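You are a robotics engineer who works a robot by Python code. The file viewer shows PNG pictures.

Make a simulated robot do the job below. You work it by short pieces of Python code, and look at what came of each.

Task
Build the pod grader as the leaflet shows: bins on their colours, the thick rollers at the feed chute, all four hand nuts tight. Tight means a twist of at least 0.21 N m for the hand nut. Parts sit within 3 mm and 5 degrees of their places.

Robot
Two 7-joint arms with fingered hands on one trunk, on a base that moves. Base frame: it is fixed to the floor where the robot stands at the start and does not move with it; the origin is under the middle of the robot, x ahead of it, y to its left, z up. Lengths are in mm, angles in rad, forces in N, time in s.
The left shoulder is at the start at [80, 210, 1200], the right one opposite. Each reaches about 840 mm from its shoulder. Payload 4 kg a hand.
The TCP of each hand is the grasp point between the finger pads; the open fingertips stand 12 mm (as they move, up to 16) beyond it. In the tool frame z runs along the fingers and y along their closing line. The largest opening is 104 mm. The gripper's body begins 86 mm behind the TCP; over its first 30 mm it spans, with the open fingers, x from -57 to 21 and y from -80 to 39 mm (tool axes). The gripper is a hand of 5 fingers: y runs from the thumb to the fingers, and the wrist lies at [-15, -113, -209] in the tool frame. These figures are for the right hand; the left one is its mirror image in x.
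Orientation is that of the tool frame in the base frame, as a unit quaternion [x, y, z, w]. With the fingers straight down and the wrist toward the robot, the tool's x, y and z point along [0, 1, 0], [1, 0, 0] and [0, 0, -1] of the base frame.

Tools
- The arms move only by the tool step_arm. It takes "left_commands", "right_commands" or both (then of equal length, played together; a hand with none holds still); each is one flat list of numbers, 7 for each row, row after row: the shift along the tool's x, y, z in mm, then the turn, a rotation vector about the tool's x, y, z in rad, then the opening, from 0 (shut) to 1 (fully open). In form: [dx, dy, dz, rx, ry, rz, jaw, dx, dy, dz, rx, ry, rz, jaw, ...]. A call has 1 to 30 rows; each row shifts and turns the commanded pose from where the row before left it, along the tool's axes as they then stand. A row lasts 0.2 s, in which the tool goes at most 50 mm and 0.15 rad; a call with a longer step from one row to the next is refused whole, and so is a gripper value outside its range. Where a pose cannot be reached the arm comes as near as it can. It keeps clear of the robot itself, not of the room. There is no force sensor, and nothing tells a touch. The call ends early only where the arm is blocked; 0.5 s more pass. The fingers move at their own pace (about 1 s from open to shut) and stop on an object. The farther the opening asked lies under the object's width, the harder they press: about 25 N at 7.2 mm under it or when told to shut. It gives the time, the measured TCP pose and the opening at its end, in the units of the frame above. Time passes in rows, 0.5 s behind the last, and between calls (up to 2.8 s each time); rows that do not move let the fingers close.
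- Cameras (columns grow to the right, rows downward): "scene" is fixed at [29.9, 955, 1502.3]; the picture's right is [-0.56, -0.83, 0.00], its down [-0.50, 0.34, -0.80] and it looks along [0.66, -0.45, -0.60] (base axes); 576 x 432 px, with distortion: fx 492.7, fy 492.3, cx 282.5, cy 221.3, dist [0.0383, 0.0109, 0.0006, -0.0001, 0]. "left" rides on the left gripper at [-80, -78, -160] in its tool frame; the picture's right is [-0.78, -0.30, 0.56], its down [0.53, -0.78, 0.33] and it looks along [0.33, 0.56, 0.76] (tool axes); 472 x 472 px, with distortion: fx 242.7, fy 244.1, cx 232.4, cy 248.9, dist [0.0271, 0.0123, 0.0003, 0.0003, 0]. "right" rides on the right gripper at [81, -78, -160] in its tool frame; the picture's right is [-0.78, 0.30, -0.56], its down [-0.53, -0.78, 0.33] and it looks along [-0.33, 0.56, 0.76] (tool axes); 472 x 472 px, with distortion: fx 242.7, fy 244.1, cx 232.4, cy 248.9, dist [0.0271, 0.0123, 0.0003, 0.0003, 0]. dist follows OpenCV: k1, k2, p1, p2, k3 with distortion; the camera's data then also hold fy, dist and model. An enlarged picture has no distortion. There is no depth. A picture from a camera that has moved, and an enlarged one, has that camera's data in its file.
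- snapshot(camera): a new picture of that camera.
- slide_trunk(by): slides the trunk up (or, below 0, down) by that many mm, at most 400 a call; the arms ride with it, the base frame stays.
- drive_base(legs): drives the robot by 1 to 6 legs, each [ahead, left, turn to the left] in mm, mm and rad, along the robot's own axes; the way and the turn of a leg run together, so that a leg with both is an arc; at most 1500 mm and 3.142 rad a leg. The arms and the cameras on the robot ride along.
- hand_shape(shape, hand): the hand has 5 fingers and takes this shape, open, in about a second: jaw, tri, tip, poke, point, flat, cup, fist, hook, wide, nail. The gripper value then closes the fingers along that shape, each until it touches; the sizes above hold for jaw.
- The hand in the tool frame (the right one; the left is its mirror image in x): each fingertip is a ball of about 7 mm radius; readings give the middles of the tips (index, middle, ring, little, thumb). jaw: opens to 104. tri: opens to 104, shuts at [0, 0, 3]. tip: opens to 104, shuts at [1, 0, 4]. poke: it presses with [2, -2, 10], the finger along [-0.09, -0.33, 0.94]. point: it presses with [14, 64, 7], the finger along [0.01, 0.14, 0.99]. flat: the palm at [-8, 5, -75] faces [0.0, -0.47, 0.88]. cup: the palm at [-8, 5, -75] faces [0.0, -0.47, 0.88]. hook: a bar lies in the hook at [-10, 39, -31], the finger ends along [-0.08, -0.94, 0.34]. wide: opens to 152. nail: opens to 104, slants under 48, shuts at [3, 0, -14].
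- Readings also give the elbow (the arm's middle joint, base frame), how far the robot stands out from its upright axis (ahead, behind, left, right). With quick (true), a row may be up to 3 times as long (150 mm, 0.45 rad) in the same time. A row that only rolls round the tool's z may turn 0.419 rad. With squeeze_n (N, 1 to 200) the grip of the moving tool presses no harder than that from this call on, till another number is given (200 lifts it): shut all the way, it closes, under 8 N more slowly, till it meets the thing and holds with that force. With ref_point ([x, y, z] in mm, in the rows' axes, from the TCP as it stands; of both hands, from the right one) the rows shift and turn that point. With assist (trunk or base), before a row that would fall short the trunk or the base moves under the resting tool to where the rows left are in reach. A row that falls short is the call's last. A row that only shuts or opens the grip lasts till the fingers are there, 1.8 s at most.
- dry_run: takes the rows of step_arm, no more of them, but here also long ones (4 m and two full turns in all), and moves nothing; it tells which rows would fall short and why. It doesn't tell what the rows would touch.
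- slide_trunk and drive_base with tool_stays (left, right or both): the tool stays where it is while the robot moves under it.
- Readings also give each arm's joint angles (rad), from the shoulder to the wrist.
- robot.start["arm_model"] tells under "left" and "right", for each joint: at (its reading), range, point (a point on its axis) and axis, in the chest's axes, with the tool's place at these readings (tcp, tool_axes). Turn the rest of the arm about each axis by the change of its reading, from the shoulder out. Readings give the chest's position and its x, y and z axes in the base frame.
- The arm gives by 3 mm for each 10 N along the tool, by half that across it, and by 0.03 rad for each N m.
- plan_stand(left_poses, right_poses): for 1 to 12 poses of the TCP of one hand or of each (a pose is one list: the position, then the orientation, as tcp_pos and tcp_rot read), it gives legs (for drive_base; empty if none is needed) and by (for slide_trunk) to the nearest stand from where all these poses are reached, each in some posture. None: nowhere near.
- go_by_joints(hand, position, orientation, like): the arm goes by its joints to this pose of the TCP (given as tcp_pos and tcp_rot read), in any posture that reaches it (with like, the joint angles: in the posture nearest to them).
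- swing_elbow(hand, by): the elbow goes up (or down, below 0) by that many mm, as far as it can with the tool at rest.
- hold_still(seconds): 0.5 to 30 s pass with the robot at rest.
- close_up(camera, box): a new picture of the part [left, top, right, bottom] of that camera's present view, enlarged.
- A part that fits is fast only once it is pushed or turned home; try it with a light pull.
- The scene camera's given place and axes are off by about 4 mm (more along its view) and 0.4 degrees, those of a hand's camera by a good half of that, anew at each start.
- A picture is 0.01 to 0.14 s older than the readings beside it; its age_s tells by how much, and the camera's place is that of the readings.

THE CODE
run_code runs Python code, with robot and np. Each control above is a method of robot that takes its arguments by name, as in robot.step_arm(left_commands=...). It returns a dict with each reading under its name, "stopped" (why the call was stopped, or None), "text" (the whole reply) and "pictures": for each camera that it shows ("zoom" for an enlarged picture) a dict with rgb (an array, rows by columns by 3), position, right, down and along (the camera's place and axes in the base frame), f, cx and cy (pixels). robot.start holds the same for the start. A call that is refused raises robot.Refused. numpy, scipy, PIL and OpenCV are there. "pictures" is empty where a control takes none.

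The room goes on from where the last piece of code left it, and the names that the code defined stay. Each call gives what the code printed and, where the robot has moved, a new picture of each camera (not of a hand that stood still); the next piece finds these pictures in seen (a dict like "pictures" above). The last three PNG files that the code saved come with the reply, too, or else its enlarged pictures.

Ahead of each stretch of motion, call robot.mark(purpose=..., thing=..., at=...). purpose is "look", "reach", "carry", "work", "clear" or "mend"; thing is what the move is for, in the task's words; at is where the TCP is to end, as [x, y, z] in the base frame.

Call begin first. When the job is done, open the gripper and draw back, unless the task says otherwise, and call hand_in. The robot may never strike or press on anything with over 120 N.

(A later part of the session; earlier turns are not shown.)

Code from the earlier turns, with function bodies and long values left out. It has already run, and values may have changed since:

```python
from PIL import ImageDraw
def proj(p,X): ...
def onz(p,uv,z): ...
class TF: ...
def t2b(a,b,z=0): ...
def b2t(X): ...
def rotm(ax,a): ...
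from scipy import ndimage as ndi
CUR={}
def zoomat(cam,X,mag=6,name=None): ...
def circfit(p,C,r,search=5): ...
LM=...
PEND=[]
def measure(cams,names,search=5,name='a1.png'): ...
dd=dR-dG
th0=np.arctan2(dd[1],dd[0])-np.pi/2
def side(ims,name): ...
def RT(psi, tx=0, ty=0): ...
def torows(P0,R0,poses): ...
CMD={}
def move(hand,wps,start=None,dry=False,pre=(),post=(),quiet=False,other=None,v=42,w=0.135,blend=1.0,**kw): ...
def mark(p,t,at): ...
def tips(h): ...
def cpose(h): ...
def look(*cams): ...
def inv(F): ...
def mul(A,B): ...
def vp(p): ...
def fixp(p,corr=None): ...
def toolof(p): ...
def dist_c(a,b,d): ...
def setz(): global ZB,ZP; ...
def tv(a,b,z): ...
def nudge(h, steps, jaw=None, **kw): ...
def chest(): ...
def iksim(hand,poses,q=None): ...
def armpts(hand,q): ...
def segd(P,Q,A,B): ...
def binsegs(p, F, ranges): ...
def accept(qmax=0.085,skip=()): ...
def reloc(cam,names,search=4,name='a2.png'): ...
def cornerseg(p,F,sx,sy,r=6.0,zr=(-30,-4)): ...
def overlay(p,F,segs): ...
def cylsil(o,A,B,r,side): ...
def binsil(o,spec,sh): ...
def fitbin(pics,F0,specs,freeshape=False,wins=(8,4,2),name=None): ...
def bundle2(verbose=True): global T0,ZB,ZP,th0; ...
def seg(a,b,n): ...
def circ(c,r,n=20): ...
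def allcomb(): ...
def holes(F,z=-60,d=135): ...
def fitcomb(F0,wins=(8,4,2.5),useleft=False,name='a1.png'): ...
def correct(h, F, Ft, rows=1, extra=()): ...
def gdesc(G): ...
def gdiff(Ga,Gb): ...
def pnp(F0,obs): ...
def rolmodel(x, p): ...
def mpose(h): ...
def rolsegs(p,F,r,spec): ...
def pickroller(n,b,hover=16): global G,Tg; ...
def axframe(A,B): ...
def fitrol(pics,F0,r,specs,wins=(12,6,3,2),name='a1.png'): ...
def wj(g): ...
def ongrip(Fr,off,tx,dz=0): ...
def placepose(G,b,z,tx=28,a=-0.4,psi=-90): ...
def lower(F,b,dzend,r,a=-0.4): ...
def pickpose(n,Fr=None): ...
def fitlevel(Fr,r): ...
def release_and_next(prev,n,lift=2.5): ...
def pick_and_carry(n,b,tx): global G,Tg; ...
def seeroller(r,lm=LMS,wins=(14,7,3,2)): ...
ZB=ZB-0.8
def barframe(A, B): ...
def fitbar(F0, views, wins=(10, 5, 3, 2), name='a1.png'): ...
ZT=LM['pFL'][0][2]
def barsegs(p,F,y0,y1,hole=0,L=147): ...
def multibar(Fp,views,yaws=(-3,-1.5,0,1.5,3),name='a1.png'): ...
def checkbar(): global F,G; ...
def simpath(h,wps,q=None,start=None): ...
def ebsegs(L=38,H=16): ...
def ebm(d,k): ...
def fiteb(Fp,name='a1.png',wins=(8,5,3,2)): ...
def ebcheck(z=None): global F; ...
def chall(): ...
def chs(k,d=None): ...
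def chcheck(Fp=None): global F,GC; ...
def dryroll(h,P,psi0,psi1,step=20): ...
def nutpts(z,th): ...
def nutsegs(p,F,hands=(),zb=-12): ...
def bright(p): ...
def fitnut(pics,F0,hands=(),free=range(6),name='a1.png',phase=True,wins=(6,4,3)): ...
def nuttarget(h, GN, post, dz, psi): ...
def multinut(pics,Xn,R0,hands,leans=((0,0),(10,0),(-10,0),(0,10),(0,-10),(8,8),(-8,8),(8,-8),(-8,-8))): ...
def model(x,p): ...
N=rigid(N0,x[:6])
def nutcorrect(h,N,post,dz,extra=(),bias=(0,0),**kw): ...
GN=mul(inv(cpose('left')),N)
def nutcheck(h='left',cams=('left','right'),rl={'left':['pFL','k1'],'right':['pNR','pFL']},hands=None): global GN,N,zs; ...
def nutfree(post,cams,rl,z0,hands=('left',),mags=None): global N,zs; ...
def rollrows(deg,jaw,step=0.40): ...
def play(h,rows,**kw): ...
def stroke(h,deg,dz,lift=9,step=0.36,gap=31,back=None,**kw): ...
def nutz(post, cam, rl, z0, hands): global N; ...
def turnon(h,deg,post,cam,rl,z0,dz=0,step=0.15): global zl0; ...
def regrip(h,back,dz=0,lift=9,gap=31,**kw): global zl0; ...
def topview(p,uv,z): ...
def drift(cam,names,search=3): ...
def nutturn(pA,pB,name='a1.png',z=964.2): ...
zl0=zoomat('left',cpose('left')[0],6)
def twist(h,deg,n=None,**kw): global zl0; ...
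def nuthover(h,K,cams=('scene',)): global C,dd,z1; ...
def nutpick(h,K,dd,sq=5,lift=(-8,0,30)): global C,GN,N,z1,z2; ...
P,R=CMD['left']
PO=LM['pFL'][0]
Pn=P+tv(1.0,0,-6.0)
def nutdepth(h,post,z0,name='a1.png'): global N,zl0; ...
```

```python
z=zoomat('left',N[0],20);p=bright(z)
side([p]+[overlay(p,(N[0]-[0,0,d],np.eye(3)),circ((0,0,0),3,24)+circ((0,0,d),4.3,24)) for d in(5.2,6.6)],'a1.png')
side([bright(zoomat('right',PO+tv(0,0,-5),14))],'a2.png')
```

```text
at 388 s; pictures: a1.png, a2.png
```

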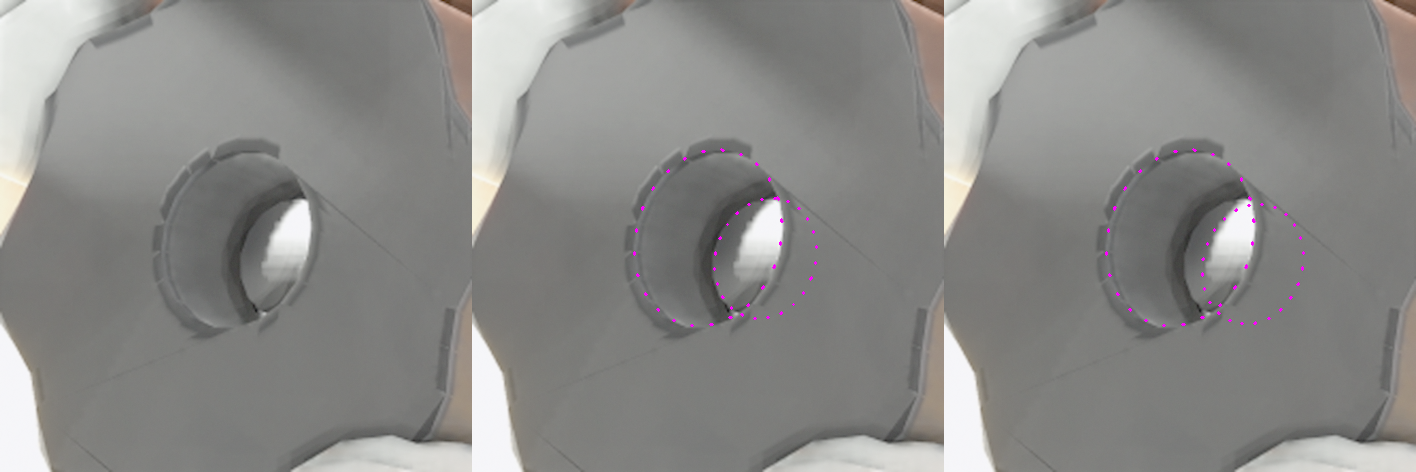

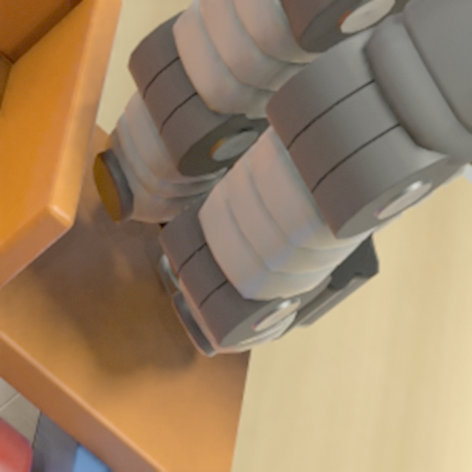

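```python
def nutdepth(h,post,z0,name='a1.png',span=0.9):
    global zl0,N
    look(h);X0=np.r_[LM[post][0][:2],z0];z=zoomat(h,X0-[0,0,3],6);zl0=z;p=bright(z)
    c=circfit(p,X0,4.4,4)[0]
    import io,contextlib
    with contextlib.redirect_stdout(io.StringIO()): N=fitnut([z],(c,rotm([0,0,1],th0)),(h,),free=[0,1,5],name=None,wins=(5,3,2))
    c=N[0];z=zoomat(h,c,16);p=bright(z);o=fixp(z)['position'];G_=p['rgb'].mean(-1);best=[]
    an=np.linspace(0,2*np.pi,72,endpoint=False);D=np.stack([np.cos(an),np.sin(an),0*an],-1)
    for dep in np.arange(z0-ZT-span,z0-ZT+span,0.03):
        X=c-[0,0,dep]+3*D;top=o+(X-o)*((c[2]-o[2])/(X[:,2]-o[2]))[:,None];vis=np.linalg.norm(top-c,axis=1)<3.8
        if vis.sum()<8: continue
        s=[ndi.map_coordinates(G_,proj(fixp(z),(X+D*e)[vis])[:,::-1].T,order=1) for e in(-0.2,0.2)];best.append((np.median(s[0]-s[1]),dep))
    dep=max(best)[1];ph=(np.degrees(np.arctan2(N[1][1,0],N[1][0,0])-th0))%45
    print('nut top %.2f (contrast %.0f) phase %.1f'%(ZT+dep,max(best)[0],ph),'in tool',mul(inv(cpose(h)),N)[0].round(1),tips(h)[[0,1,4]].tolist())
    im=overlay(p,(c-[0,0,dep],np.eye(3)),circ((0,0,0),3,10))
    if name: im.save(name)
    return ZT+dep,im
zz,im=nutdepth('left','pFL',967.8);ims=[im]
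for k in range(4):
    stroke('left',235,0.75,lift=10+0.5*k);zz,im=nutdepth('left','pFL',zz-0.8);ims.append(im)
side(ims,'a1.png')
```

```text
nut top 967.53 (contrast 34) phase 34.7 in tool [-0.7  0.1 -1.9] [[-9.1, 17.3, 4.5], [9.2, 17.0, 3.8], [-1.3, -19.0, 2.4]]
left [ 68.2 134.2 964.7] psi -125.20 tilt [-0.23, 0.03] gap 20.6 q [0.53, 1.47, -1.48, 1.0, 2.08, -1.67, -1.67] t 396.0 | off [ 2.4 -2.8 -0.5] [-0.23, 0.02, 0.2]
nut top 966.67 (contrast 47) phase 30.2 in tool [-0.3  1.  -1.6] [[-9.1, 18.2, 3.7], [8.9, 18.4, 3.7], [0.2, -16.7, 2.7]]
left [ 68.7 135.6 963.2] psi -125.09 tilt [-0.23, 0.02] gap 19.7 q [0.53, 1.49, -1.53, 1.01, 2.12, -1.64, -1.68] t 403.5 | off [ 2.9 -1.4 -1.3] [-0.23, 0.02, 0.09]
nut top 966.20 (contrast 79) phase 22.3 in tool [-1.5  0.5 -2.2] [[-9.1, 18.2, 3.7], [8.8, 16.0, 3.7], [0.9, -17.0, 3.0]]
left [ 68.2 133.3 963.2] psi -125.21 tilt [-0.11, 0.01] gap 20.4 q [0.53, 1.46, -1.48, 1.01, 2.07, -1.66, -1.67] t 411.2 | off [ 2.3 -3.6 -0.5] [-0.11, 0.01, 0.2]
nut top 965.13 (contrast 92) phase 34.6 in tool [-1.4 -1.2 -2.6] [[-9.2, 15.9, 4.0], [9.1, 14.0, 4.1], [-1.8, -19.0, 2.2]]
left [ 68.2 135.  961.5] psi -125.20 tilt [-0.08, 0.35] gap 19.8 q [0.53, 1.45, -1.48, 1.02, 2.06, -1.66, -1.67] t 418.6 | off [ 2.4 -1.9 -1.5] [-0.08, 0.35, 0.2]
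nut top 964.12 (contrast 103) phase 30.4 in tool [-0.4  0.2 -0.9] [[-8.8, 17.1, 3.9], [9.5, 15.8, 3.6], [0.8, -18.7, 1.6]]
at 419 s; pictures: scene, left, a1.png
```

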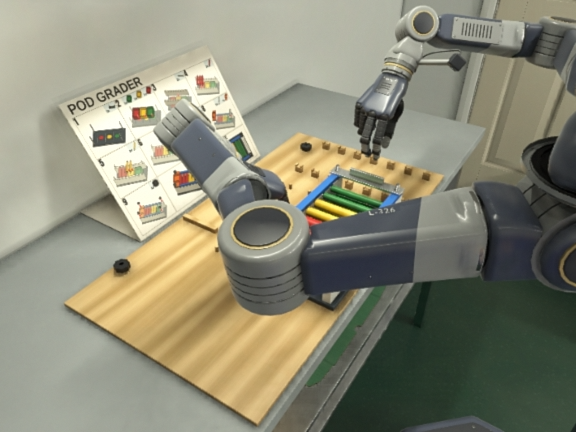

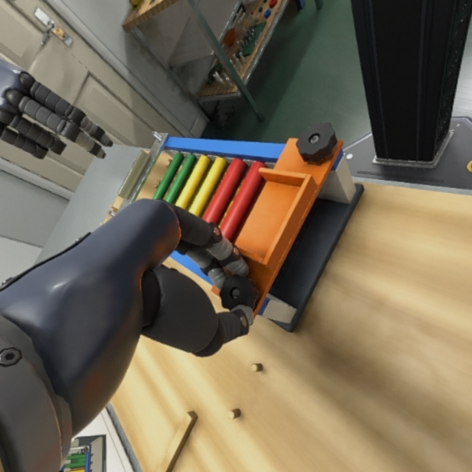

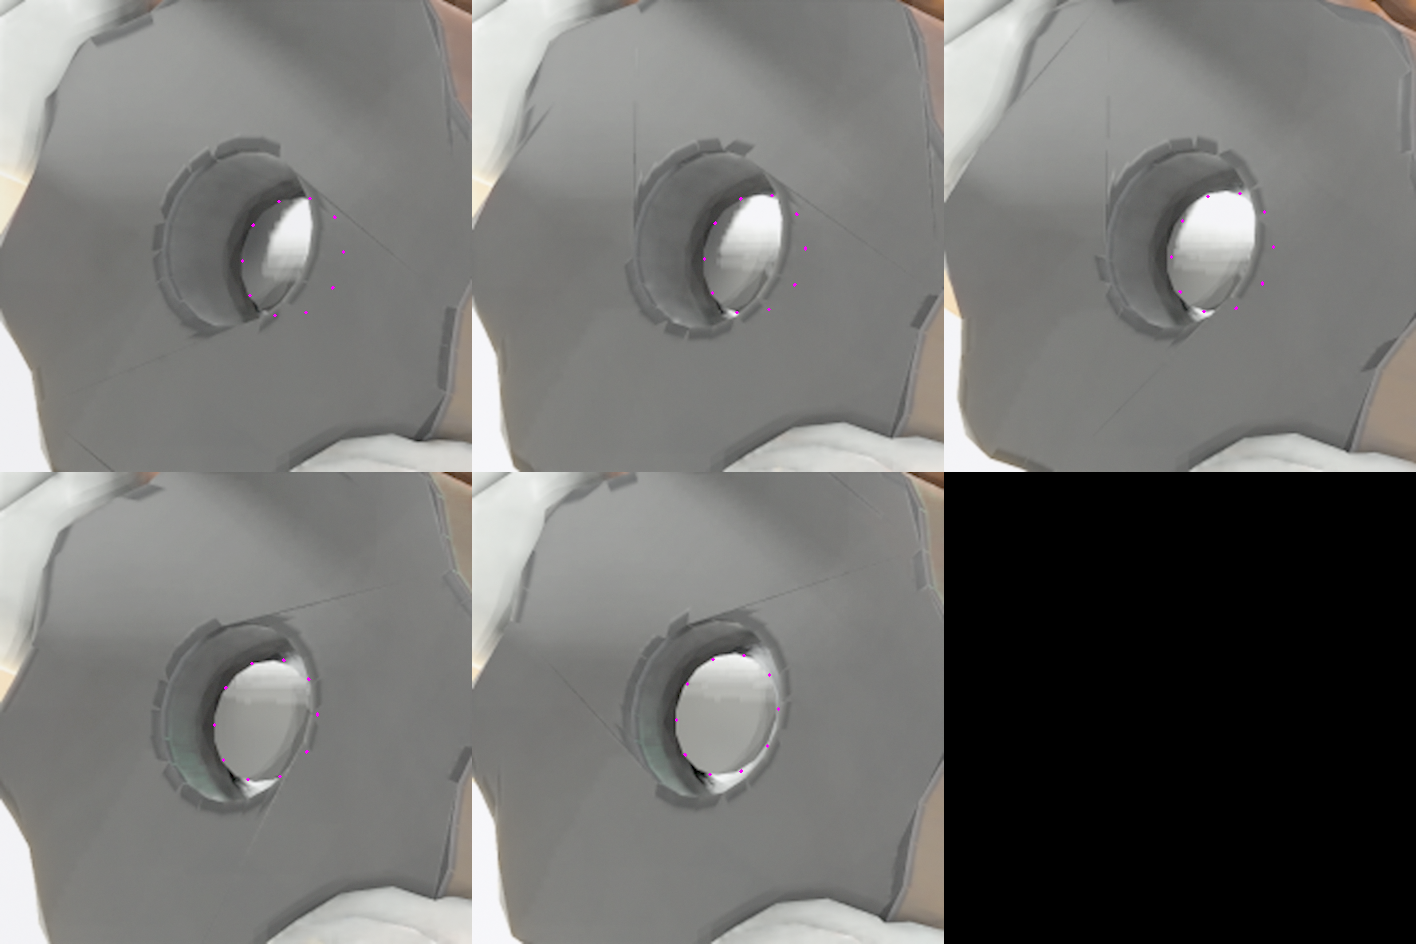

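```python
regrip('left',235,0.0,lift=12,squeeze_n=200)
twist('left',90,n=6)
zz,im=nutdepth('left','pFL',964,name=None)
```

```text
left [ 67.7 134.8 963.6] psi 109.99 tilt [-0.45, 0.2] gap 19.9 q [0.1, 1.79, -2.06, 1.1, 1.79, -1.87, 2.8] t 423.3 | off [ 1.9 -2.1  0.6] [-0.45, 0.2, 0.01]
[[-7.7, 15.8, 3.9], [9.0, 16.1, 2.9], [0.7, -19.5, 3.0]]
left [ 67.6 135.5 962.4] psi 19.88 tilt [-0.08, 0.66] gap 17.6 q [0.55, 1.85, -1.91, 1.83, 1.08, -1.26, 1.79] t 425.0 | off [ 1.7 -1.4 -0.6] [-0.08, 0.66, 0.11]
[[-8.0, 17.2, 3.5], [9.0, 16.1, 2.9], [-1.9, -19.2, 2.9]] [195.6, 280.6, 1201.1]
nut top 964.15 (contrast 73) phase 33.0 in tool [-0.8  0.7 -1.6] [[-8.0, 17.2, 3.5], [9.0, 16.1, 2.9], [-1.9, -19.2, 2.9]]
at 425 s; pictures: scene, left, a3.png, a1.png
```

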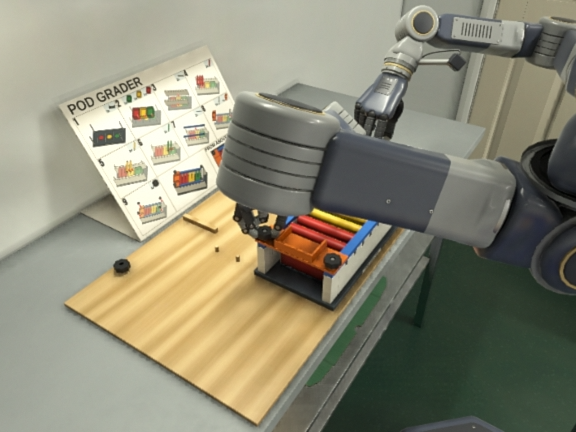

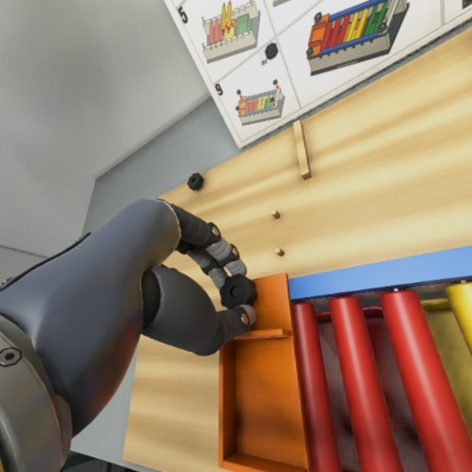

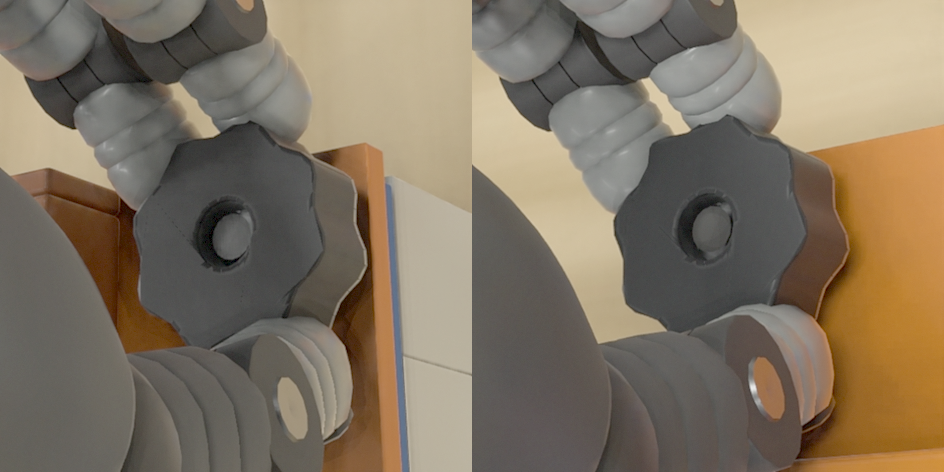

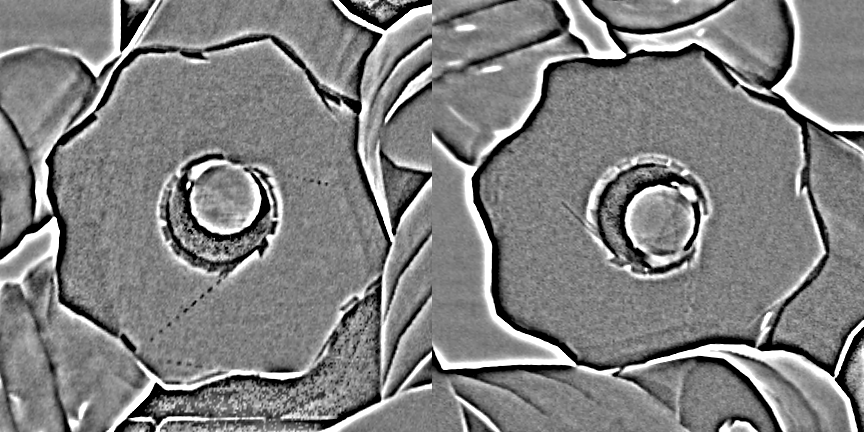

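```python
twist('left',70,n=6)
zz,im=nutdepth('left','pFL',964,name=None)
```

```text
left [ 70.2 137.5 962.7] psi -49.74 tilt [0.14, -0.45] gap 14.6 q [0.9, 1.65, -1.74, 1.69, 1.71, -0.75, -0.12] t 426.8 | off [ 4.4  0.6 -0.3] [0.14, -0.45, -0.26]
[[-10.4, 16.2, 4.2], [8.8, 13.3, 3.7], [-1.3, -15.8, 3.6]] [195.6, 280.0, 1200.5]
nut top 963.91 (contrast 114) phase 10.0 in tool [-2.5  0.9 -2.2] [[-10.4, 16.2, 4.2], [8.8, 13.3, 3.7], [-1.3, -15.8, 3.6]]
at 427 s; pictures: scene, left, a3.png, a1.png
```

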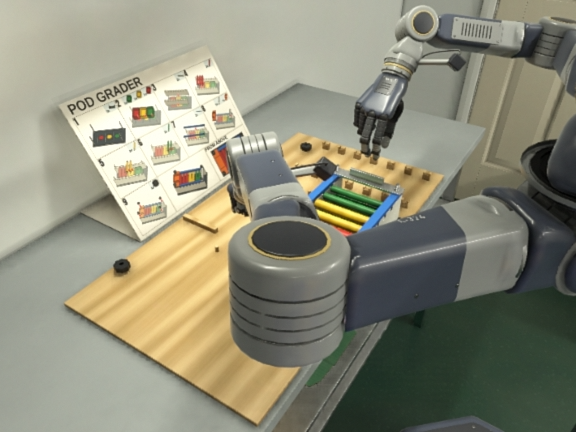

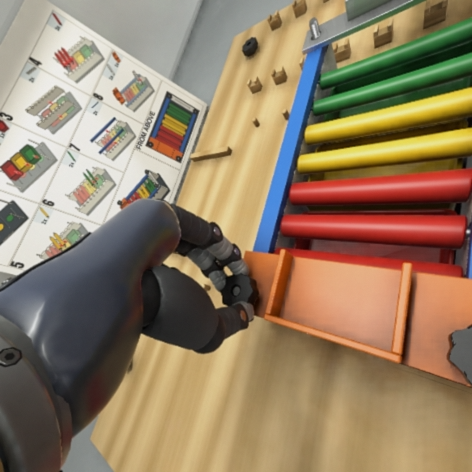

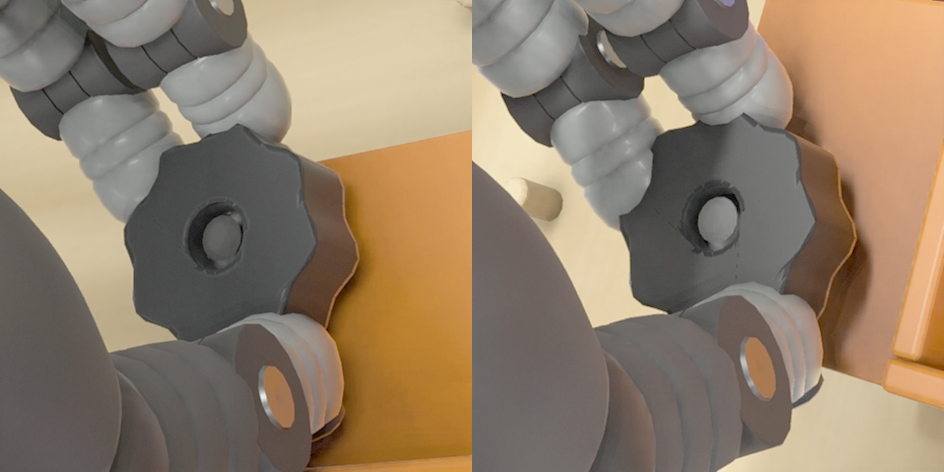

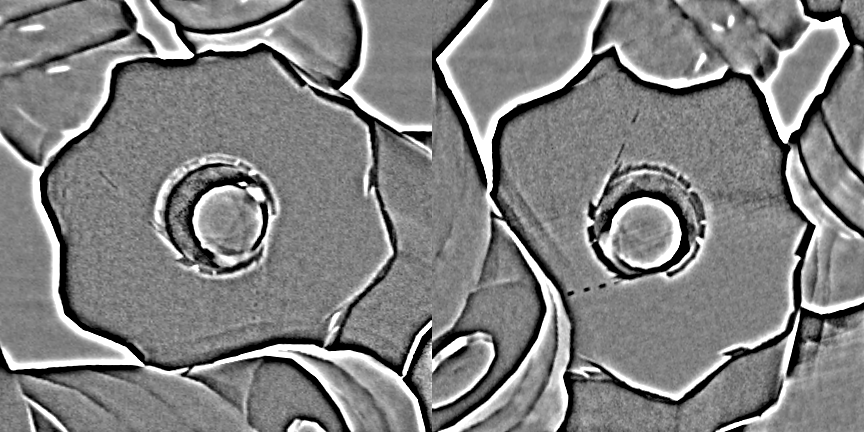

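```python
twist('left',65,n=8)
zz,im=nutdepth('left','pFL',963.8,name=None)
```

```text
left [ 70.8 135.9 962.3] psi -114.18 tilt [0.23, -0.23] gap 14.4 q [0.61, 1.49, -1.53, 1.11, 2.12, -1.52, -1.5] t 428.8 | off [ 5.  -1.1 -0.7] [0.22, -0.23, -0.82]
[[-11.1, 15.5, 4.3], [10.2, 13.0, 3.2], [-4.5, -15.2, 2.5]] [197.5, 281.5, 1196.5]
nut top 963.44 (contrast 103) phase 11.6 in tool [-2.2  2.5 -0.8] [[-11.1, 15.5, 4.3], [10.2, 13.0, 3.2], [-4.5, -15.2, 2.5]]
at 429 s; pictures: scene, left, a3.png, a1.png
```

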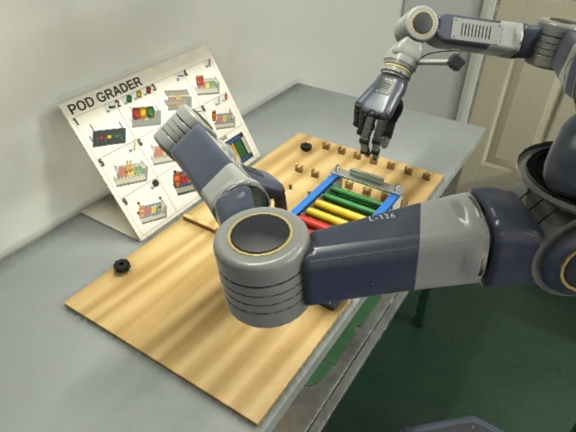

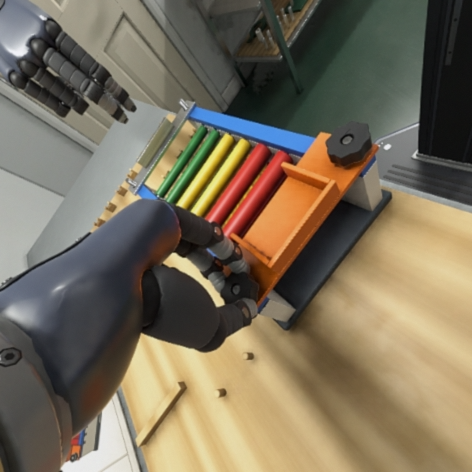

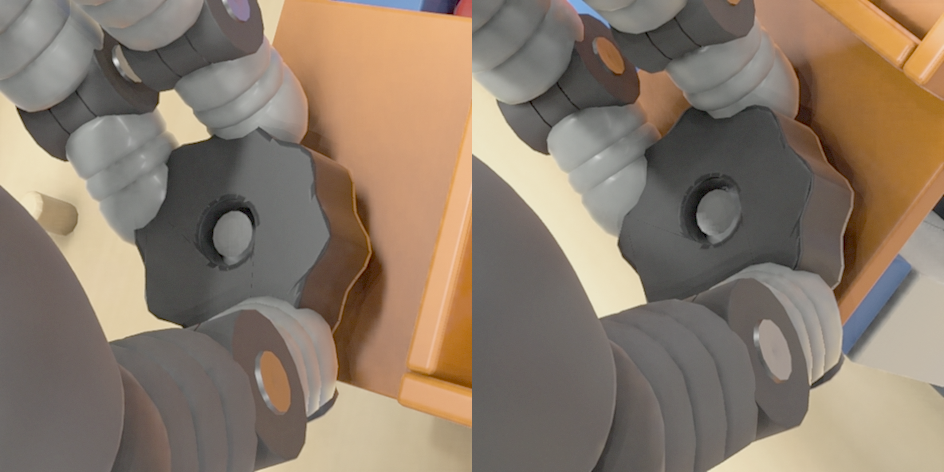

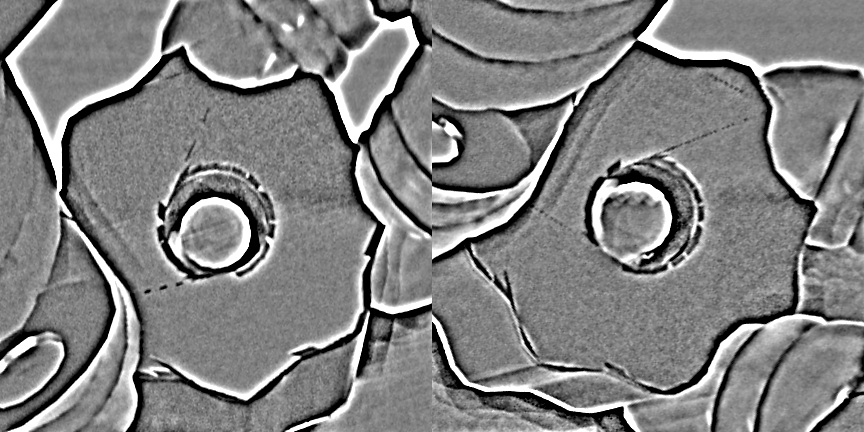

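```python
P,R=CMD['left']
mark('clear','hand nut',P+tv(0,15,50))
nudge('left',[(0,0,0,0,wj(33)),(0,0,12,0,wj(35)),(0,5,22,0,wj(40)),(0,10,16,0,wj(42))],squeeze_n=5)
K=LM['kR'][0];Pk=K+[0,0,-1.5];print(b2t(K))
wr=[(t2b(120,-250,1000),RT(60),wj(42)),(Pk+tv(-12,5,60),RT(40),wj(42)),(Pk+tv(1,-1,24),RT(40),wj(42),22)]
move('right',wr+[(Pk,RT(40),wj(42))],start=CMD['right'],dry=True)
mark('reach','hand nut',Pk+[0,0,24])
move('right',wr,start=CMD['right'])
nuthover('right',K)
```

```text
left [  68.   150.5 1015.8] psi -114.98 tilt [-0.0, -0.11] gap 41.8 q [0.63, 1.56, -1.47, 1.1, 2.16, -1.62, -1.48] t 431.0 | off [ 2.2 -1.5  2.8]
[ 252.7 -313.   875.1]
right 11 rows: every row is in reach
right fingertips at the last pose, as now bent (base frame): [[958.0, 285.0, 869.0], [974.0, 277.0, 869.0], [972.0, 239.0, 929.0], [981.0, 233.0, 935.0], [940.0, 232.0, 870.0]]
right [ 250.2 -314.7  896.5] psi 39.41 tilt [0.03, 0.11] gap 40.3 q [0.57, 1.38, -1.44, 0.47, 1.9, -1.03, -0.97] t 434.3 | off [-3.5 -0.7 -1.1] [0.03, 0.11, 0.59]
nut [ 252.9 -313.6  875.1] r 4.26 q 0.03 from TCP [  1.7   1.3 -21.6] reading-cam [-0.9  0.2 -0.3]
at 434 s; pictures: scene, right, left, a3.png
```

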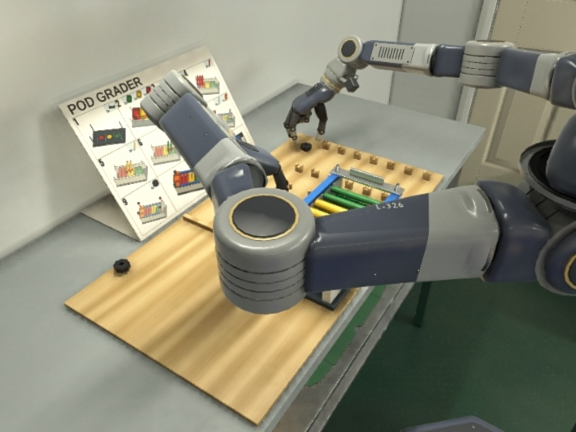

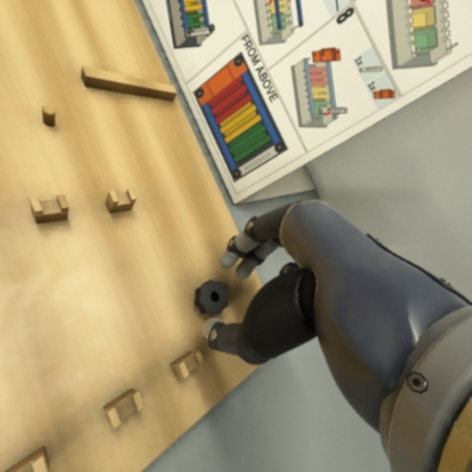

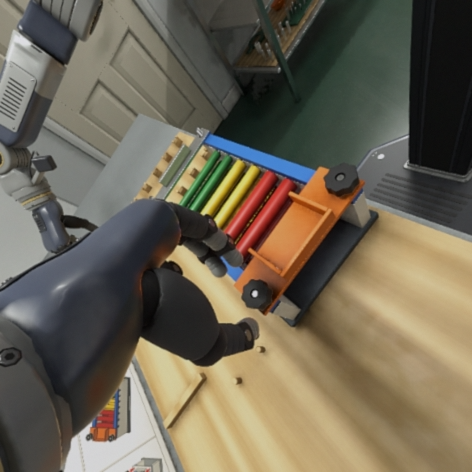

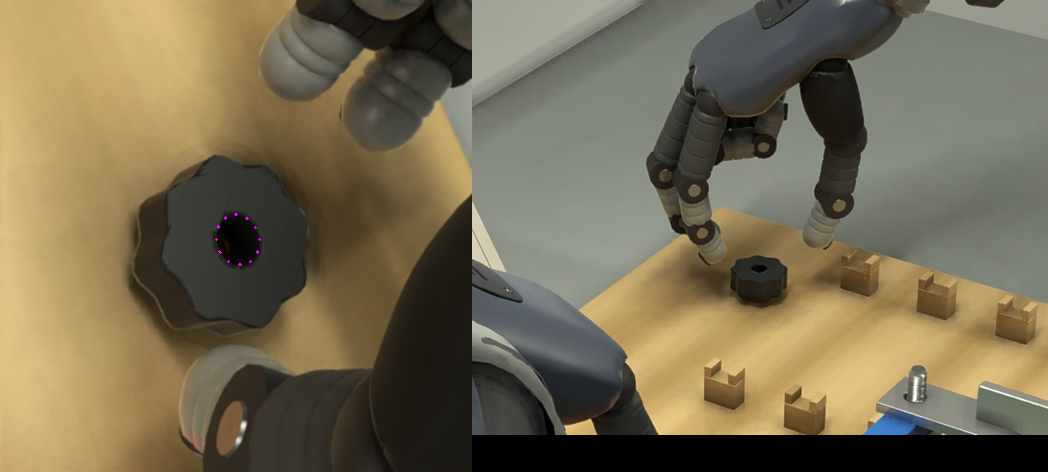

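```python
cr=onz(fixp(CUR['right']),(192,360),ZB+18);print(b2t(cr),np.linalg.norm((cr-K)[:2]))
assert np.linalg.norm((cr-K)[:2])>42
nutpick('right',K,dd,lift=(-6,4,32))
```

```text
[ 212.8 -346.9  877. ] 52.358025968854015
right [ 251.1 -313.   874.3] psi 39.41 tilt [0.03, 0.11] gap 36.6 q [0.54, 1.34, -1.43, 0.42, 1.89, -1.01, -1.02] t 435.3 | off [-4.3 -0.4 -0.2]
right [ 245.8 -307.   905.3] psi 39.41 tilt [0.03, 0.11] gap 24.5 q [0.6, 1.38, -1.47, 0.54, 1.89, -1.02, -0.92] t 437.6 | off [-3.6  1.6 -1.2] [0.03, 0.11, 0.59]
[[9.1, 18.8, 3.3], [-8.9, 16.4, 4.3], [0.6, -21.1, 2.7]]
[np.float64(22.6), np.float64(22.6), np.float64(22.6), np.float64(22.5), np.float64(22.5)]
nut top [ 247.8 -308.1  906.4] axis lean a,b deg [ 1.4 -0.9] bottom [ 247.4 -307.8  890.4] phase 33.4 q 0.07
in hand [-0.2 -0.  -1.9] [-1.6  0.5]
at 438 s; pictures: scene, right, a1.png
```

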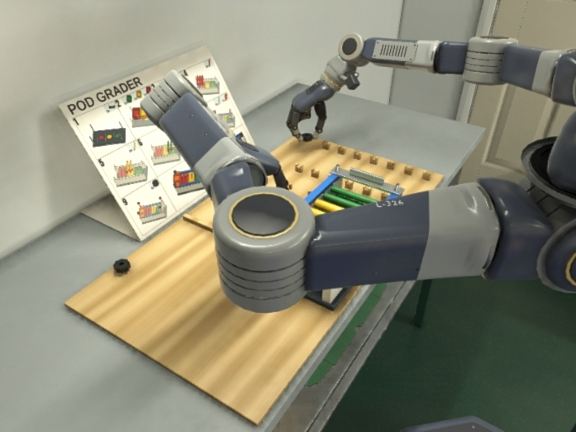

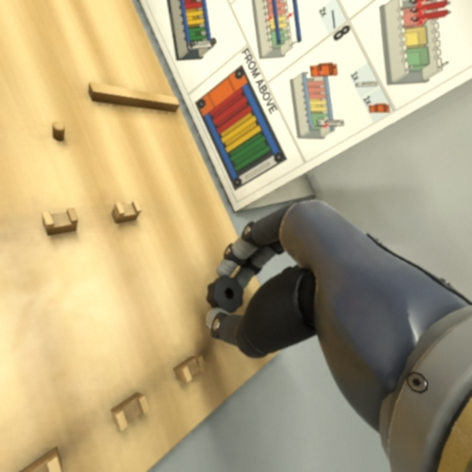

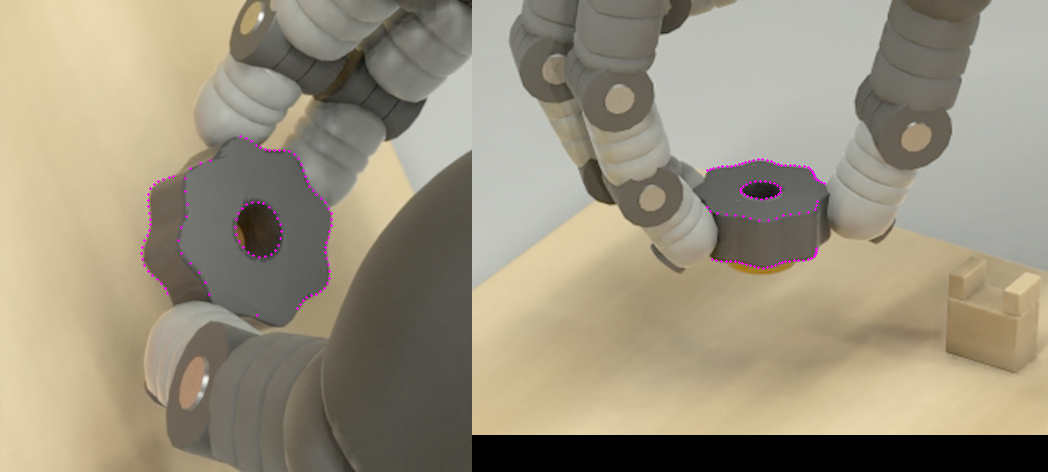

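```python
print(list(LM.keys()))
H=nuttarget('right',GN,'pFR',4,50);H=(H[0]+tv(2.5,-1.5,0.5),H[1])
wr=[(t2b(200,-265,975),RT(43),0,35),(t2b(90,-155,1000),H[1],0,35),(H[0]+[0,0,10],H[1],0,25),(H[0],H[1],0,10)]
mark('carry','hand nut',H[0])
move('right',wr,start=CMD['right'])
look('left','scene','right');print(tips('right')[[0,1,4]])
X=LM['pFR'][0]+[0,0,12]
side([zoomat('right',X,5),zoomat('scene',X,12),zoomat('left',X,10)],'a1.png')
```

```text
['dotR', 'dotY', 'dotG', 'cFL', 'cFR', 'cNL', 'cNR', 'eF', 'eN', 'b1F', 'b1N', 'b2L', 'b2R', 'chL', 'chR', 'pFL', 'pFR', 'pNL', 'pNR', 'kR', '_A', '_B', 'gNL', 'gFL', 'gNR', 'gFR', 'k1', 'k2', 'k3', 'b3R', 'b3L']
right [  67.4 -136.   980.9] psi 49.70 tilt [-0.49, -1.66] gap 23.8 q [0.9, 1.61, -1.65, 1.71, 1.62, -0.83, -0.08] t 440.6 | off [-3.   0.4 -0.1] [-0.01, -0.04, 0.29]
[[  9.5  17.7   4. ]
 [ -8.9  16.4   4.3]
 [  0.6 -21.1   2.7]]
at 441 s; pictures: scene, right, a1.png
```

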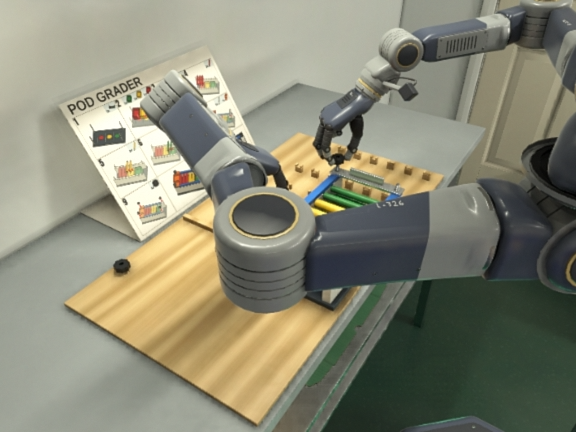

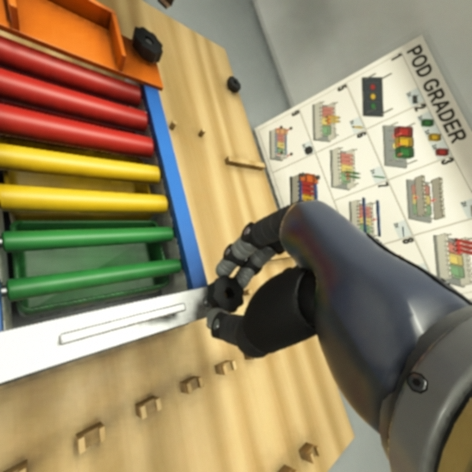

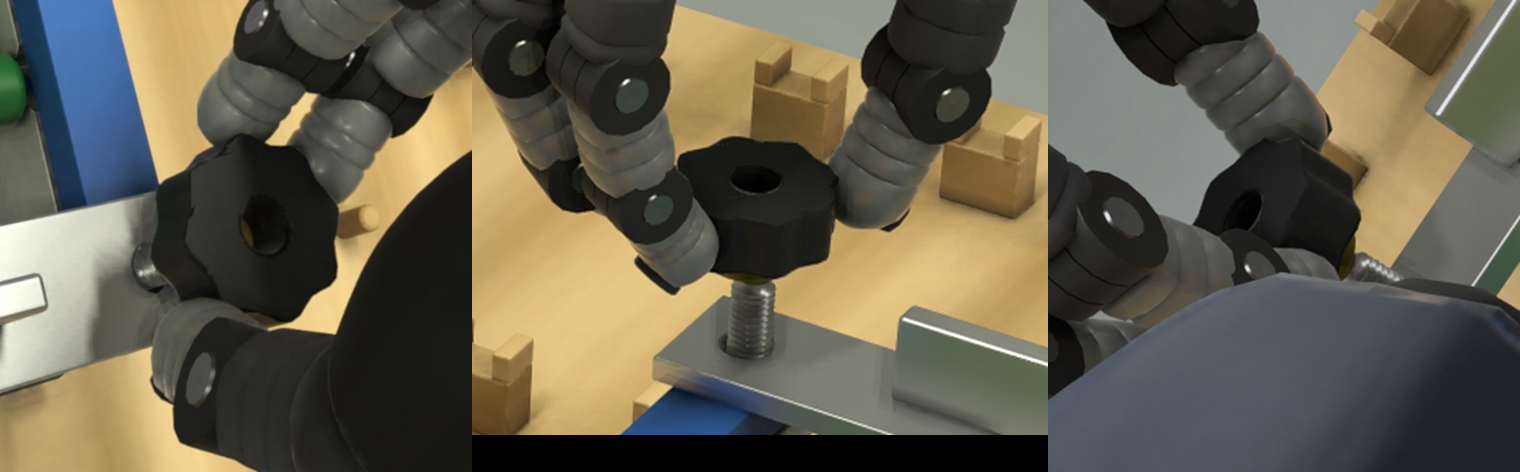

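```python
RLr={'right':['gFR','gNL','gFL','k2']}
measure(['right'],RLr['right'],search=3,name='a3.png');print([(d['nm'],(b2t(d['c'])-b2t(LM[d['nm']][0])).round(2),round(d['r'],2),round(d['q'],2)) for d in PEND]);PEND.clear()
nutcheck('right',('right','scene'),RLr)
```

```text
[('gFR', array([-0.5,  0.8,  0. ]), np.float64(3.67), np.float64(0.12)), ('gNL', array([-0.1, -0.3,  0. ]), np.float64(3.89), np.float64(0.09)), ('gFL', array([-0.3, -0.1,  0. ]), np.float64(3.9), np.float64(0.07)), ('k2', array([-0.9, -0. ,  0. ]), np.float64(4.12), np.float64(0.12))]
reloc right [] [0. 0. 0.]
pred [  68.3 -134.9  982.4] [[9.5, 17.7, 4.0], [-8.9, 16.4, 4.3], [0.6, -21.1, 2.7]]
hole [  69.1 -134.5  981.8] [0.2 0.2]
[np.float64(20.7), np.float64(20.7), np.float64(20.7), np.float64(20.6), np.float64(20.6)]
nut top [  69.  -134.7  981.7] axis lean a,b deg [-0.7  1. ] bottom [  69.2 -134.9  965.7] phase 44.6 q 0.11
in hand [-0.6  0.6 -1.3]
at 441 s; pictures: a3.png, a2.png, a1.png
```

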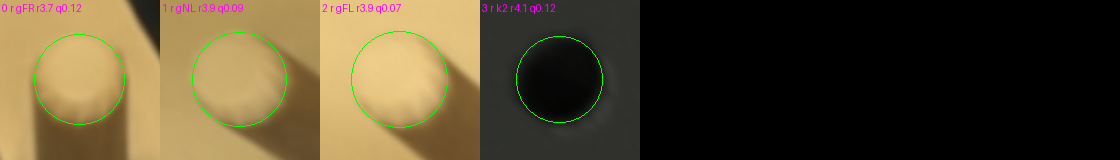

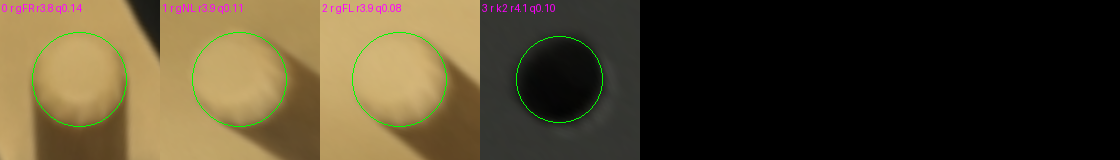

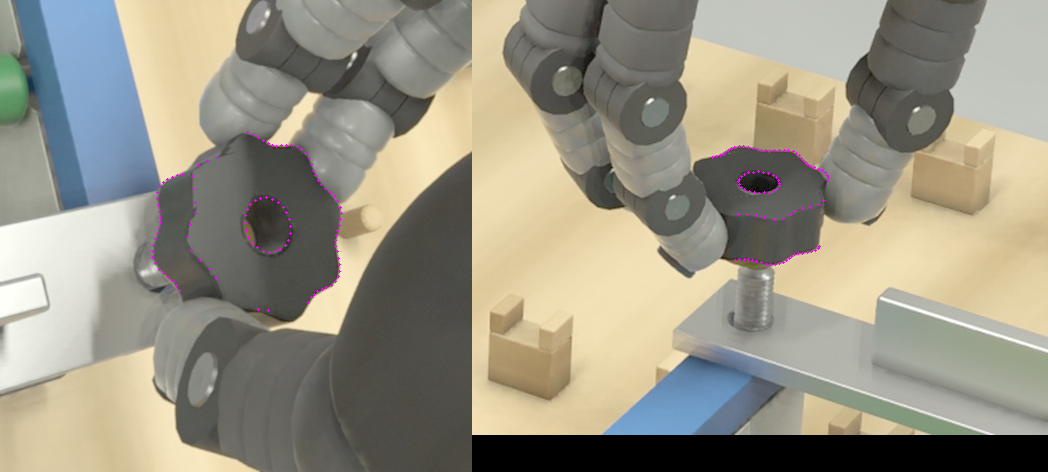

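```python
mark('carry','hand nut',CMD['right'][0]+[0,0,-13])
nudge('right',[(-1.0,0.4,-1,0),(0,0,-2,0),(0,0,-2,0),(0,0,-2.5,0)])
nutcheck('right',('right','scene'),{})
```

```text
right [  66.8 -135.9  973.4] psi 49.70 tilt [-0.49, -1.66] gap 21.6 q [0.9, 1.6, -1.66, 1.71, 1.61, -0.82, -0.08] t 441.8 | off [-2.6  0.1 -0.1]
pred [  68.9 -136.3  975.1] [[9.5, 16.6, 1.9], [-9.4, 15.8, 3.0], [0.3, -19.0, 2.8]]
hole [  69.2 -136.1  974.1] [0. 0.]
[np.float64(19.7), np.float64(19.7), np.float64(19.6), np.float64(19.6), np.float64(19.6)]
nut top [  69.2 -136.2  973.9] axis lean a,b deg [-0.3 -0.4] bottom [  69.3 -136.1  957.9] phase 43.3 q 0.10
in hand [-0.8  0.9 -0. ]
at 442 s; pictures: scene, right, a1.png
```

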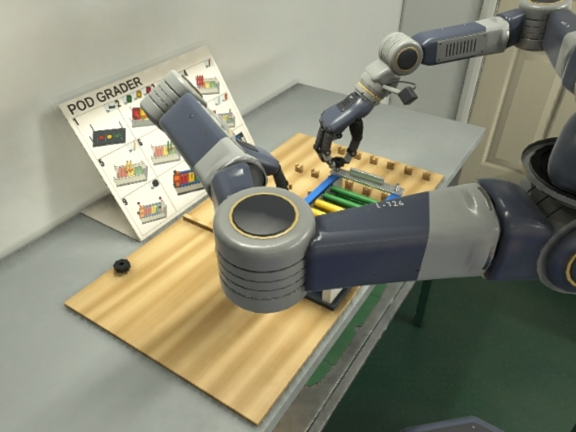

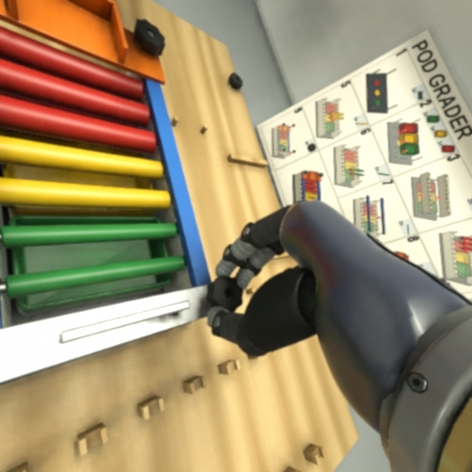

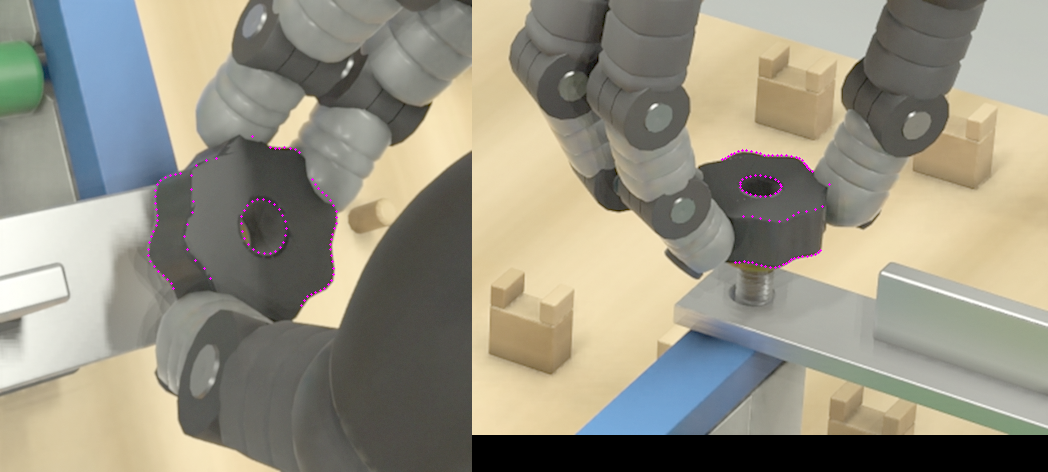

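```python
P,R=CMD['right'];PO=LM['pFR'][0]
Pn=P+tv(0,0,-6.2)
rows=torows(P,R,[(Pn,RT(50),0)])+[[0,0,0,0,0,np.radians(155/8),0]]*8+[[0,0,0,0,0,-np.radians(230/11),0]]*11+[[0,0,0,0,0,np.radians(23),0]]*10
print(robot.dry_run(right_commands=[float(x) for r in rows for x in r])['text'][:500])
```

```text
every row is in reach
right fingertips at the last pose, as now bent (base frame): [[727.0, 335.0, 964.0], [709.0, 334.0, 964.0], [691.0, 353.0, 1031.0], [679.0, 352.0, 1036.0], [714.0, 370.0, 964.0]]
at 442 s; pictures: scene
```

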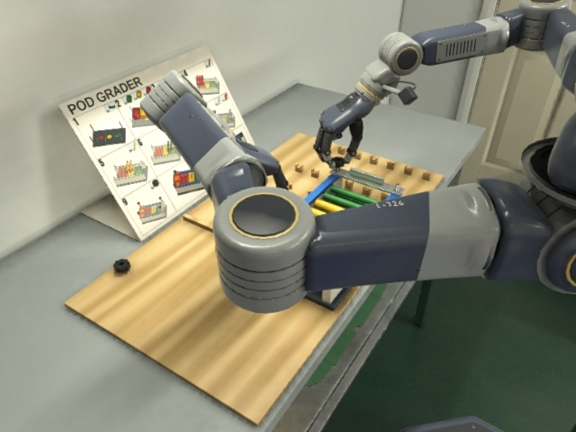

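```python
mark('work','hand nut',Pn)
move('right',[(Pn,RT(50),0,3.2)],start=CMD['right'])
play('right',rollrows(155,0,0.33),squeeze_n=9)
zz,im=nutdepth('right','pFR',968.6)
```

```text
right [  68.1 -134.4  966.6] psi 49.59 tilt [-0.08, 0.24] gap 21.6 q [0.89, 1.58, -1.66, 1.68, 1.63, -0.83, -0.11] t 443.0 | off [-1.3  1.6 -0.7] [-0.08, 0.24, 0.41]
right [  68.5 -134.   966.6] psi -105.12 tilt [-0.48, 0.31] gap 20.4 q [0.1, 1.78, -2.01, 1.14, 1.71, -1.88, 2.76] t 445.2 | off [-0.9  2.  -0.7] [-0.48, 0.31, 0.12]
nut top 968.72 (contrast 15) phase 26.2 in tool [-0.5  1.7 -0.2] [[9.2, 16.9, 3.9], [-8.6, 16.7, 3.2], [0.0, -17.6, 3.3]]
at 445 s; pictures: scene, right, a1.png
```

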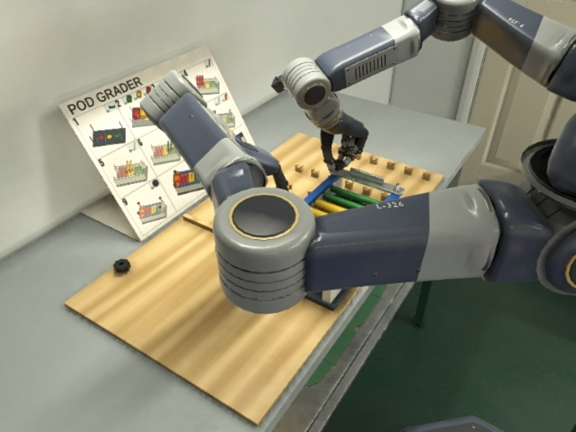

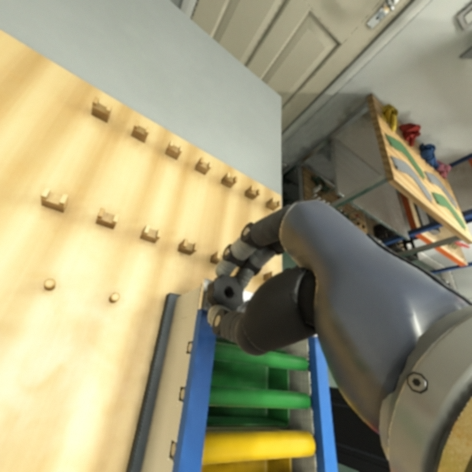

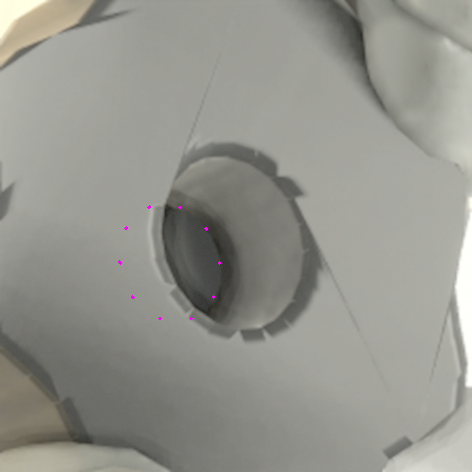

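```python
ims=[im]
for k in range(5):
    r=stroke('right',230,0.7,lift=9+0.7*k)
    zz,im=nutdepth('right','pFR',zz-0.78,span=0.7);ims.append(im)
    if r.get('stopped'): break
side(ims,'a1.png')
```

```text
right [  64.9 -135.   965. ] psi -105.35 tilt [0.0, 0.0] gap 20.6 q [0.1, 1.79, -2.02, 1.14, 1.73, -1.87, 2.76] t 452.9 | off [-4.5  1.  -1.6] [-0.0, -0.0, 0.35]
nut top 967.84 (contrast 16) phase 19.4 in tool [ 1.6  0.5 -2.5] [[9.2, 16.9, 3.9], [-7.4, 15.8, 3.5], [1.6, -19.4, 2.8]]
right [  67.2 -134.4  964.1] psi -105.12 tilt [-0.01, 0.11] gap 18.8 q [0.1, 1.79, -2.04, 1.15, 1.74, -1.86, 2.76] t 460.5 | off [-2.2  1.6 -1.8] [-0.01, 0.11, 0.12]
nut top 967.08 (contrast 24) phase 16.9 in tool [ 0.5  1.1 -1. ] [[9.4, 17.7, 3.8], [-7.4, 17.1, 4.5], [0.2, -18.0, 3.5]]
right [  65.6 -135.8  963.3] psi -105.58 tilt [0.12, -0.11] gap 20.0 q [0.1, 1.78, -2.01, 1.13, 1.72, -1.87, 2.76] t 468.0 | off [-3.7  0.1 -1.9] [0.12, -0.11, 0.58]
nut top 966.32 (contrast 34) phase 20.1 in tool [ 0.9 -0.1 -2.7] [[9.5, 16.4, 4.1], [-9.6, 15.6, 4.2], [-1.0, -20.5, 3.3]]
right [  66.5 -136.1  963.1] psi -105.58 tilt [-0.02, 0.34] gap 20.3 q [0.1, 1.78, -2.02, 1.14, 1.72, -1.87, 2.77] t 475.6 | off [-2.9 -0.1 -1.4] [-0.02, 0.34, 0.58]
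nut top 965.41 (contrast 53) phase 18.6 in tool [ 0.7 -0.8 -2.9] [[8.5, 16.0, 3.8], [-9.3, 14.9, 4.3], [-0.2, -20.5, 2.5]]
right [  65.8 -135.2  962.6] psi -105.35 tilt [-0.1, -0.24] gap 20.6 q [0.1, 1.78, -2.02, 1.14, 1.73, -1.87, 2.76] t 483.1 | off [-3.6  0.7 -1.2] [-0.1, -0.24, 0.35]
nut top 964.68 (contrast 75) phase 19.7 in tool [ 1.6 -0.1 -2. ] [[8.9, 17.0, 3.6], [-9.0, 14.1, 3.2], [-1.4, -19.6, 2.8]]
at 483 s; pictures: scene, right, a1.png
```

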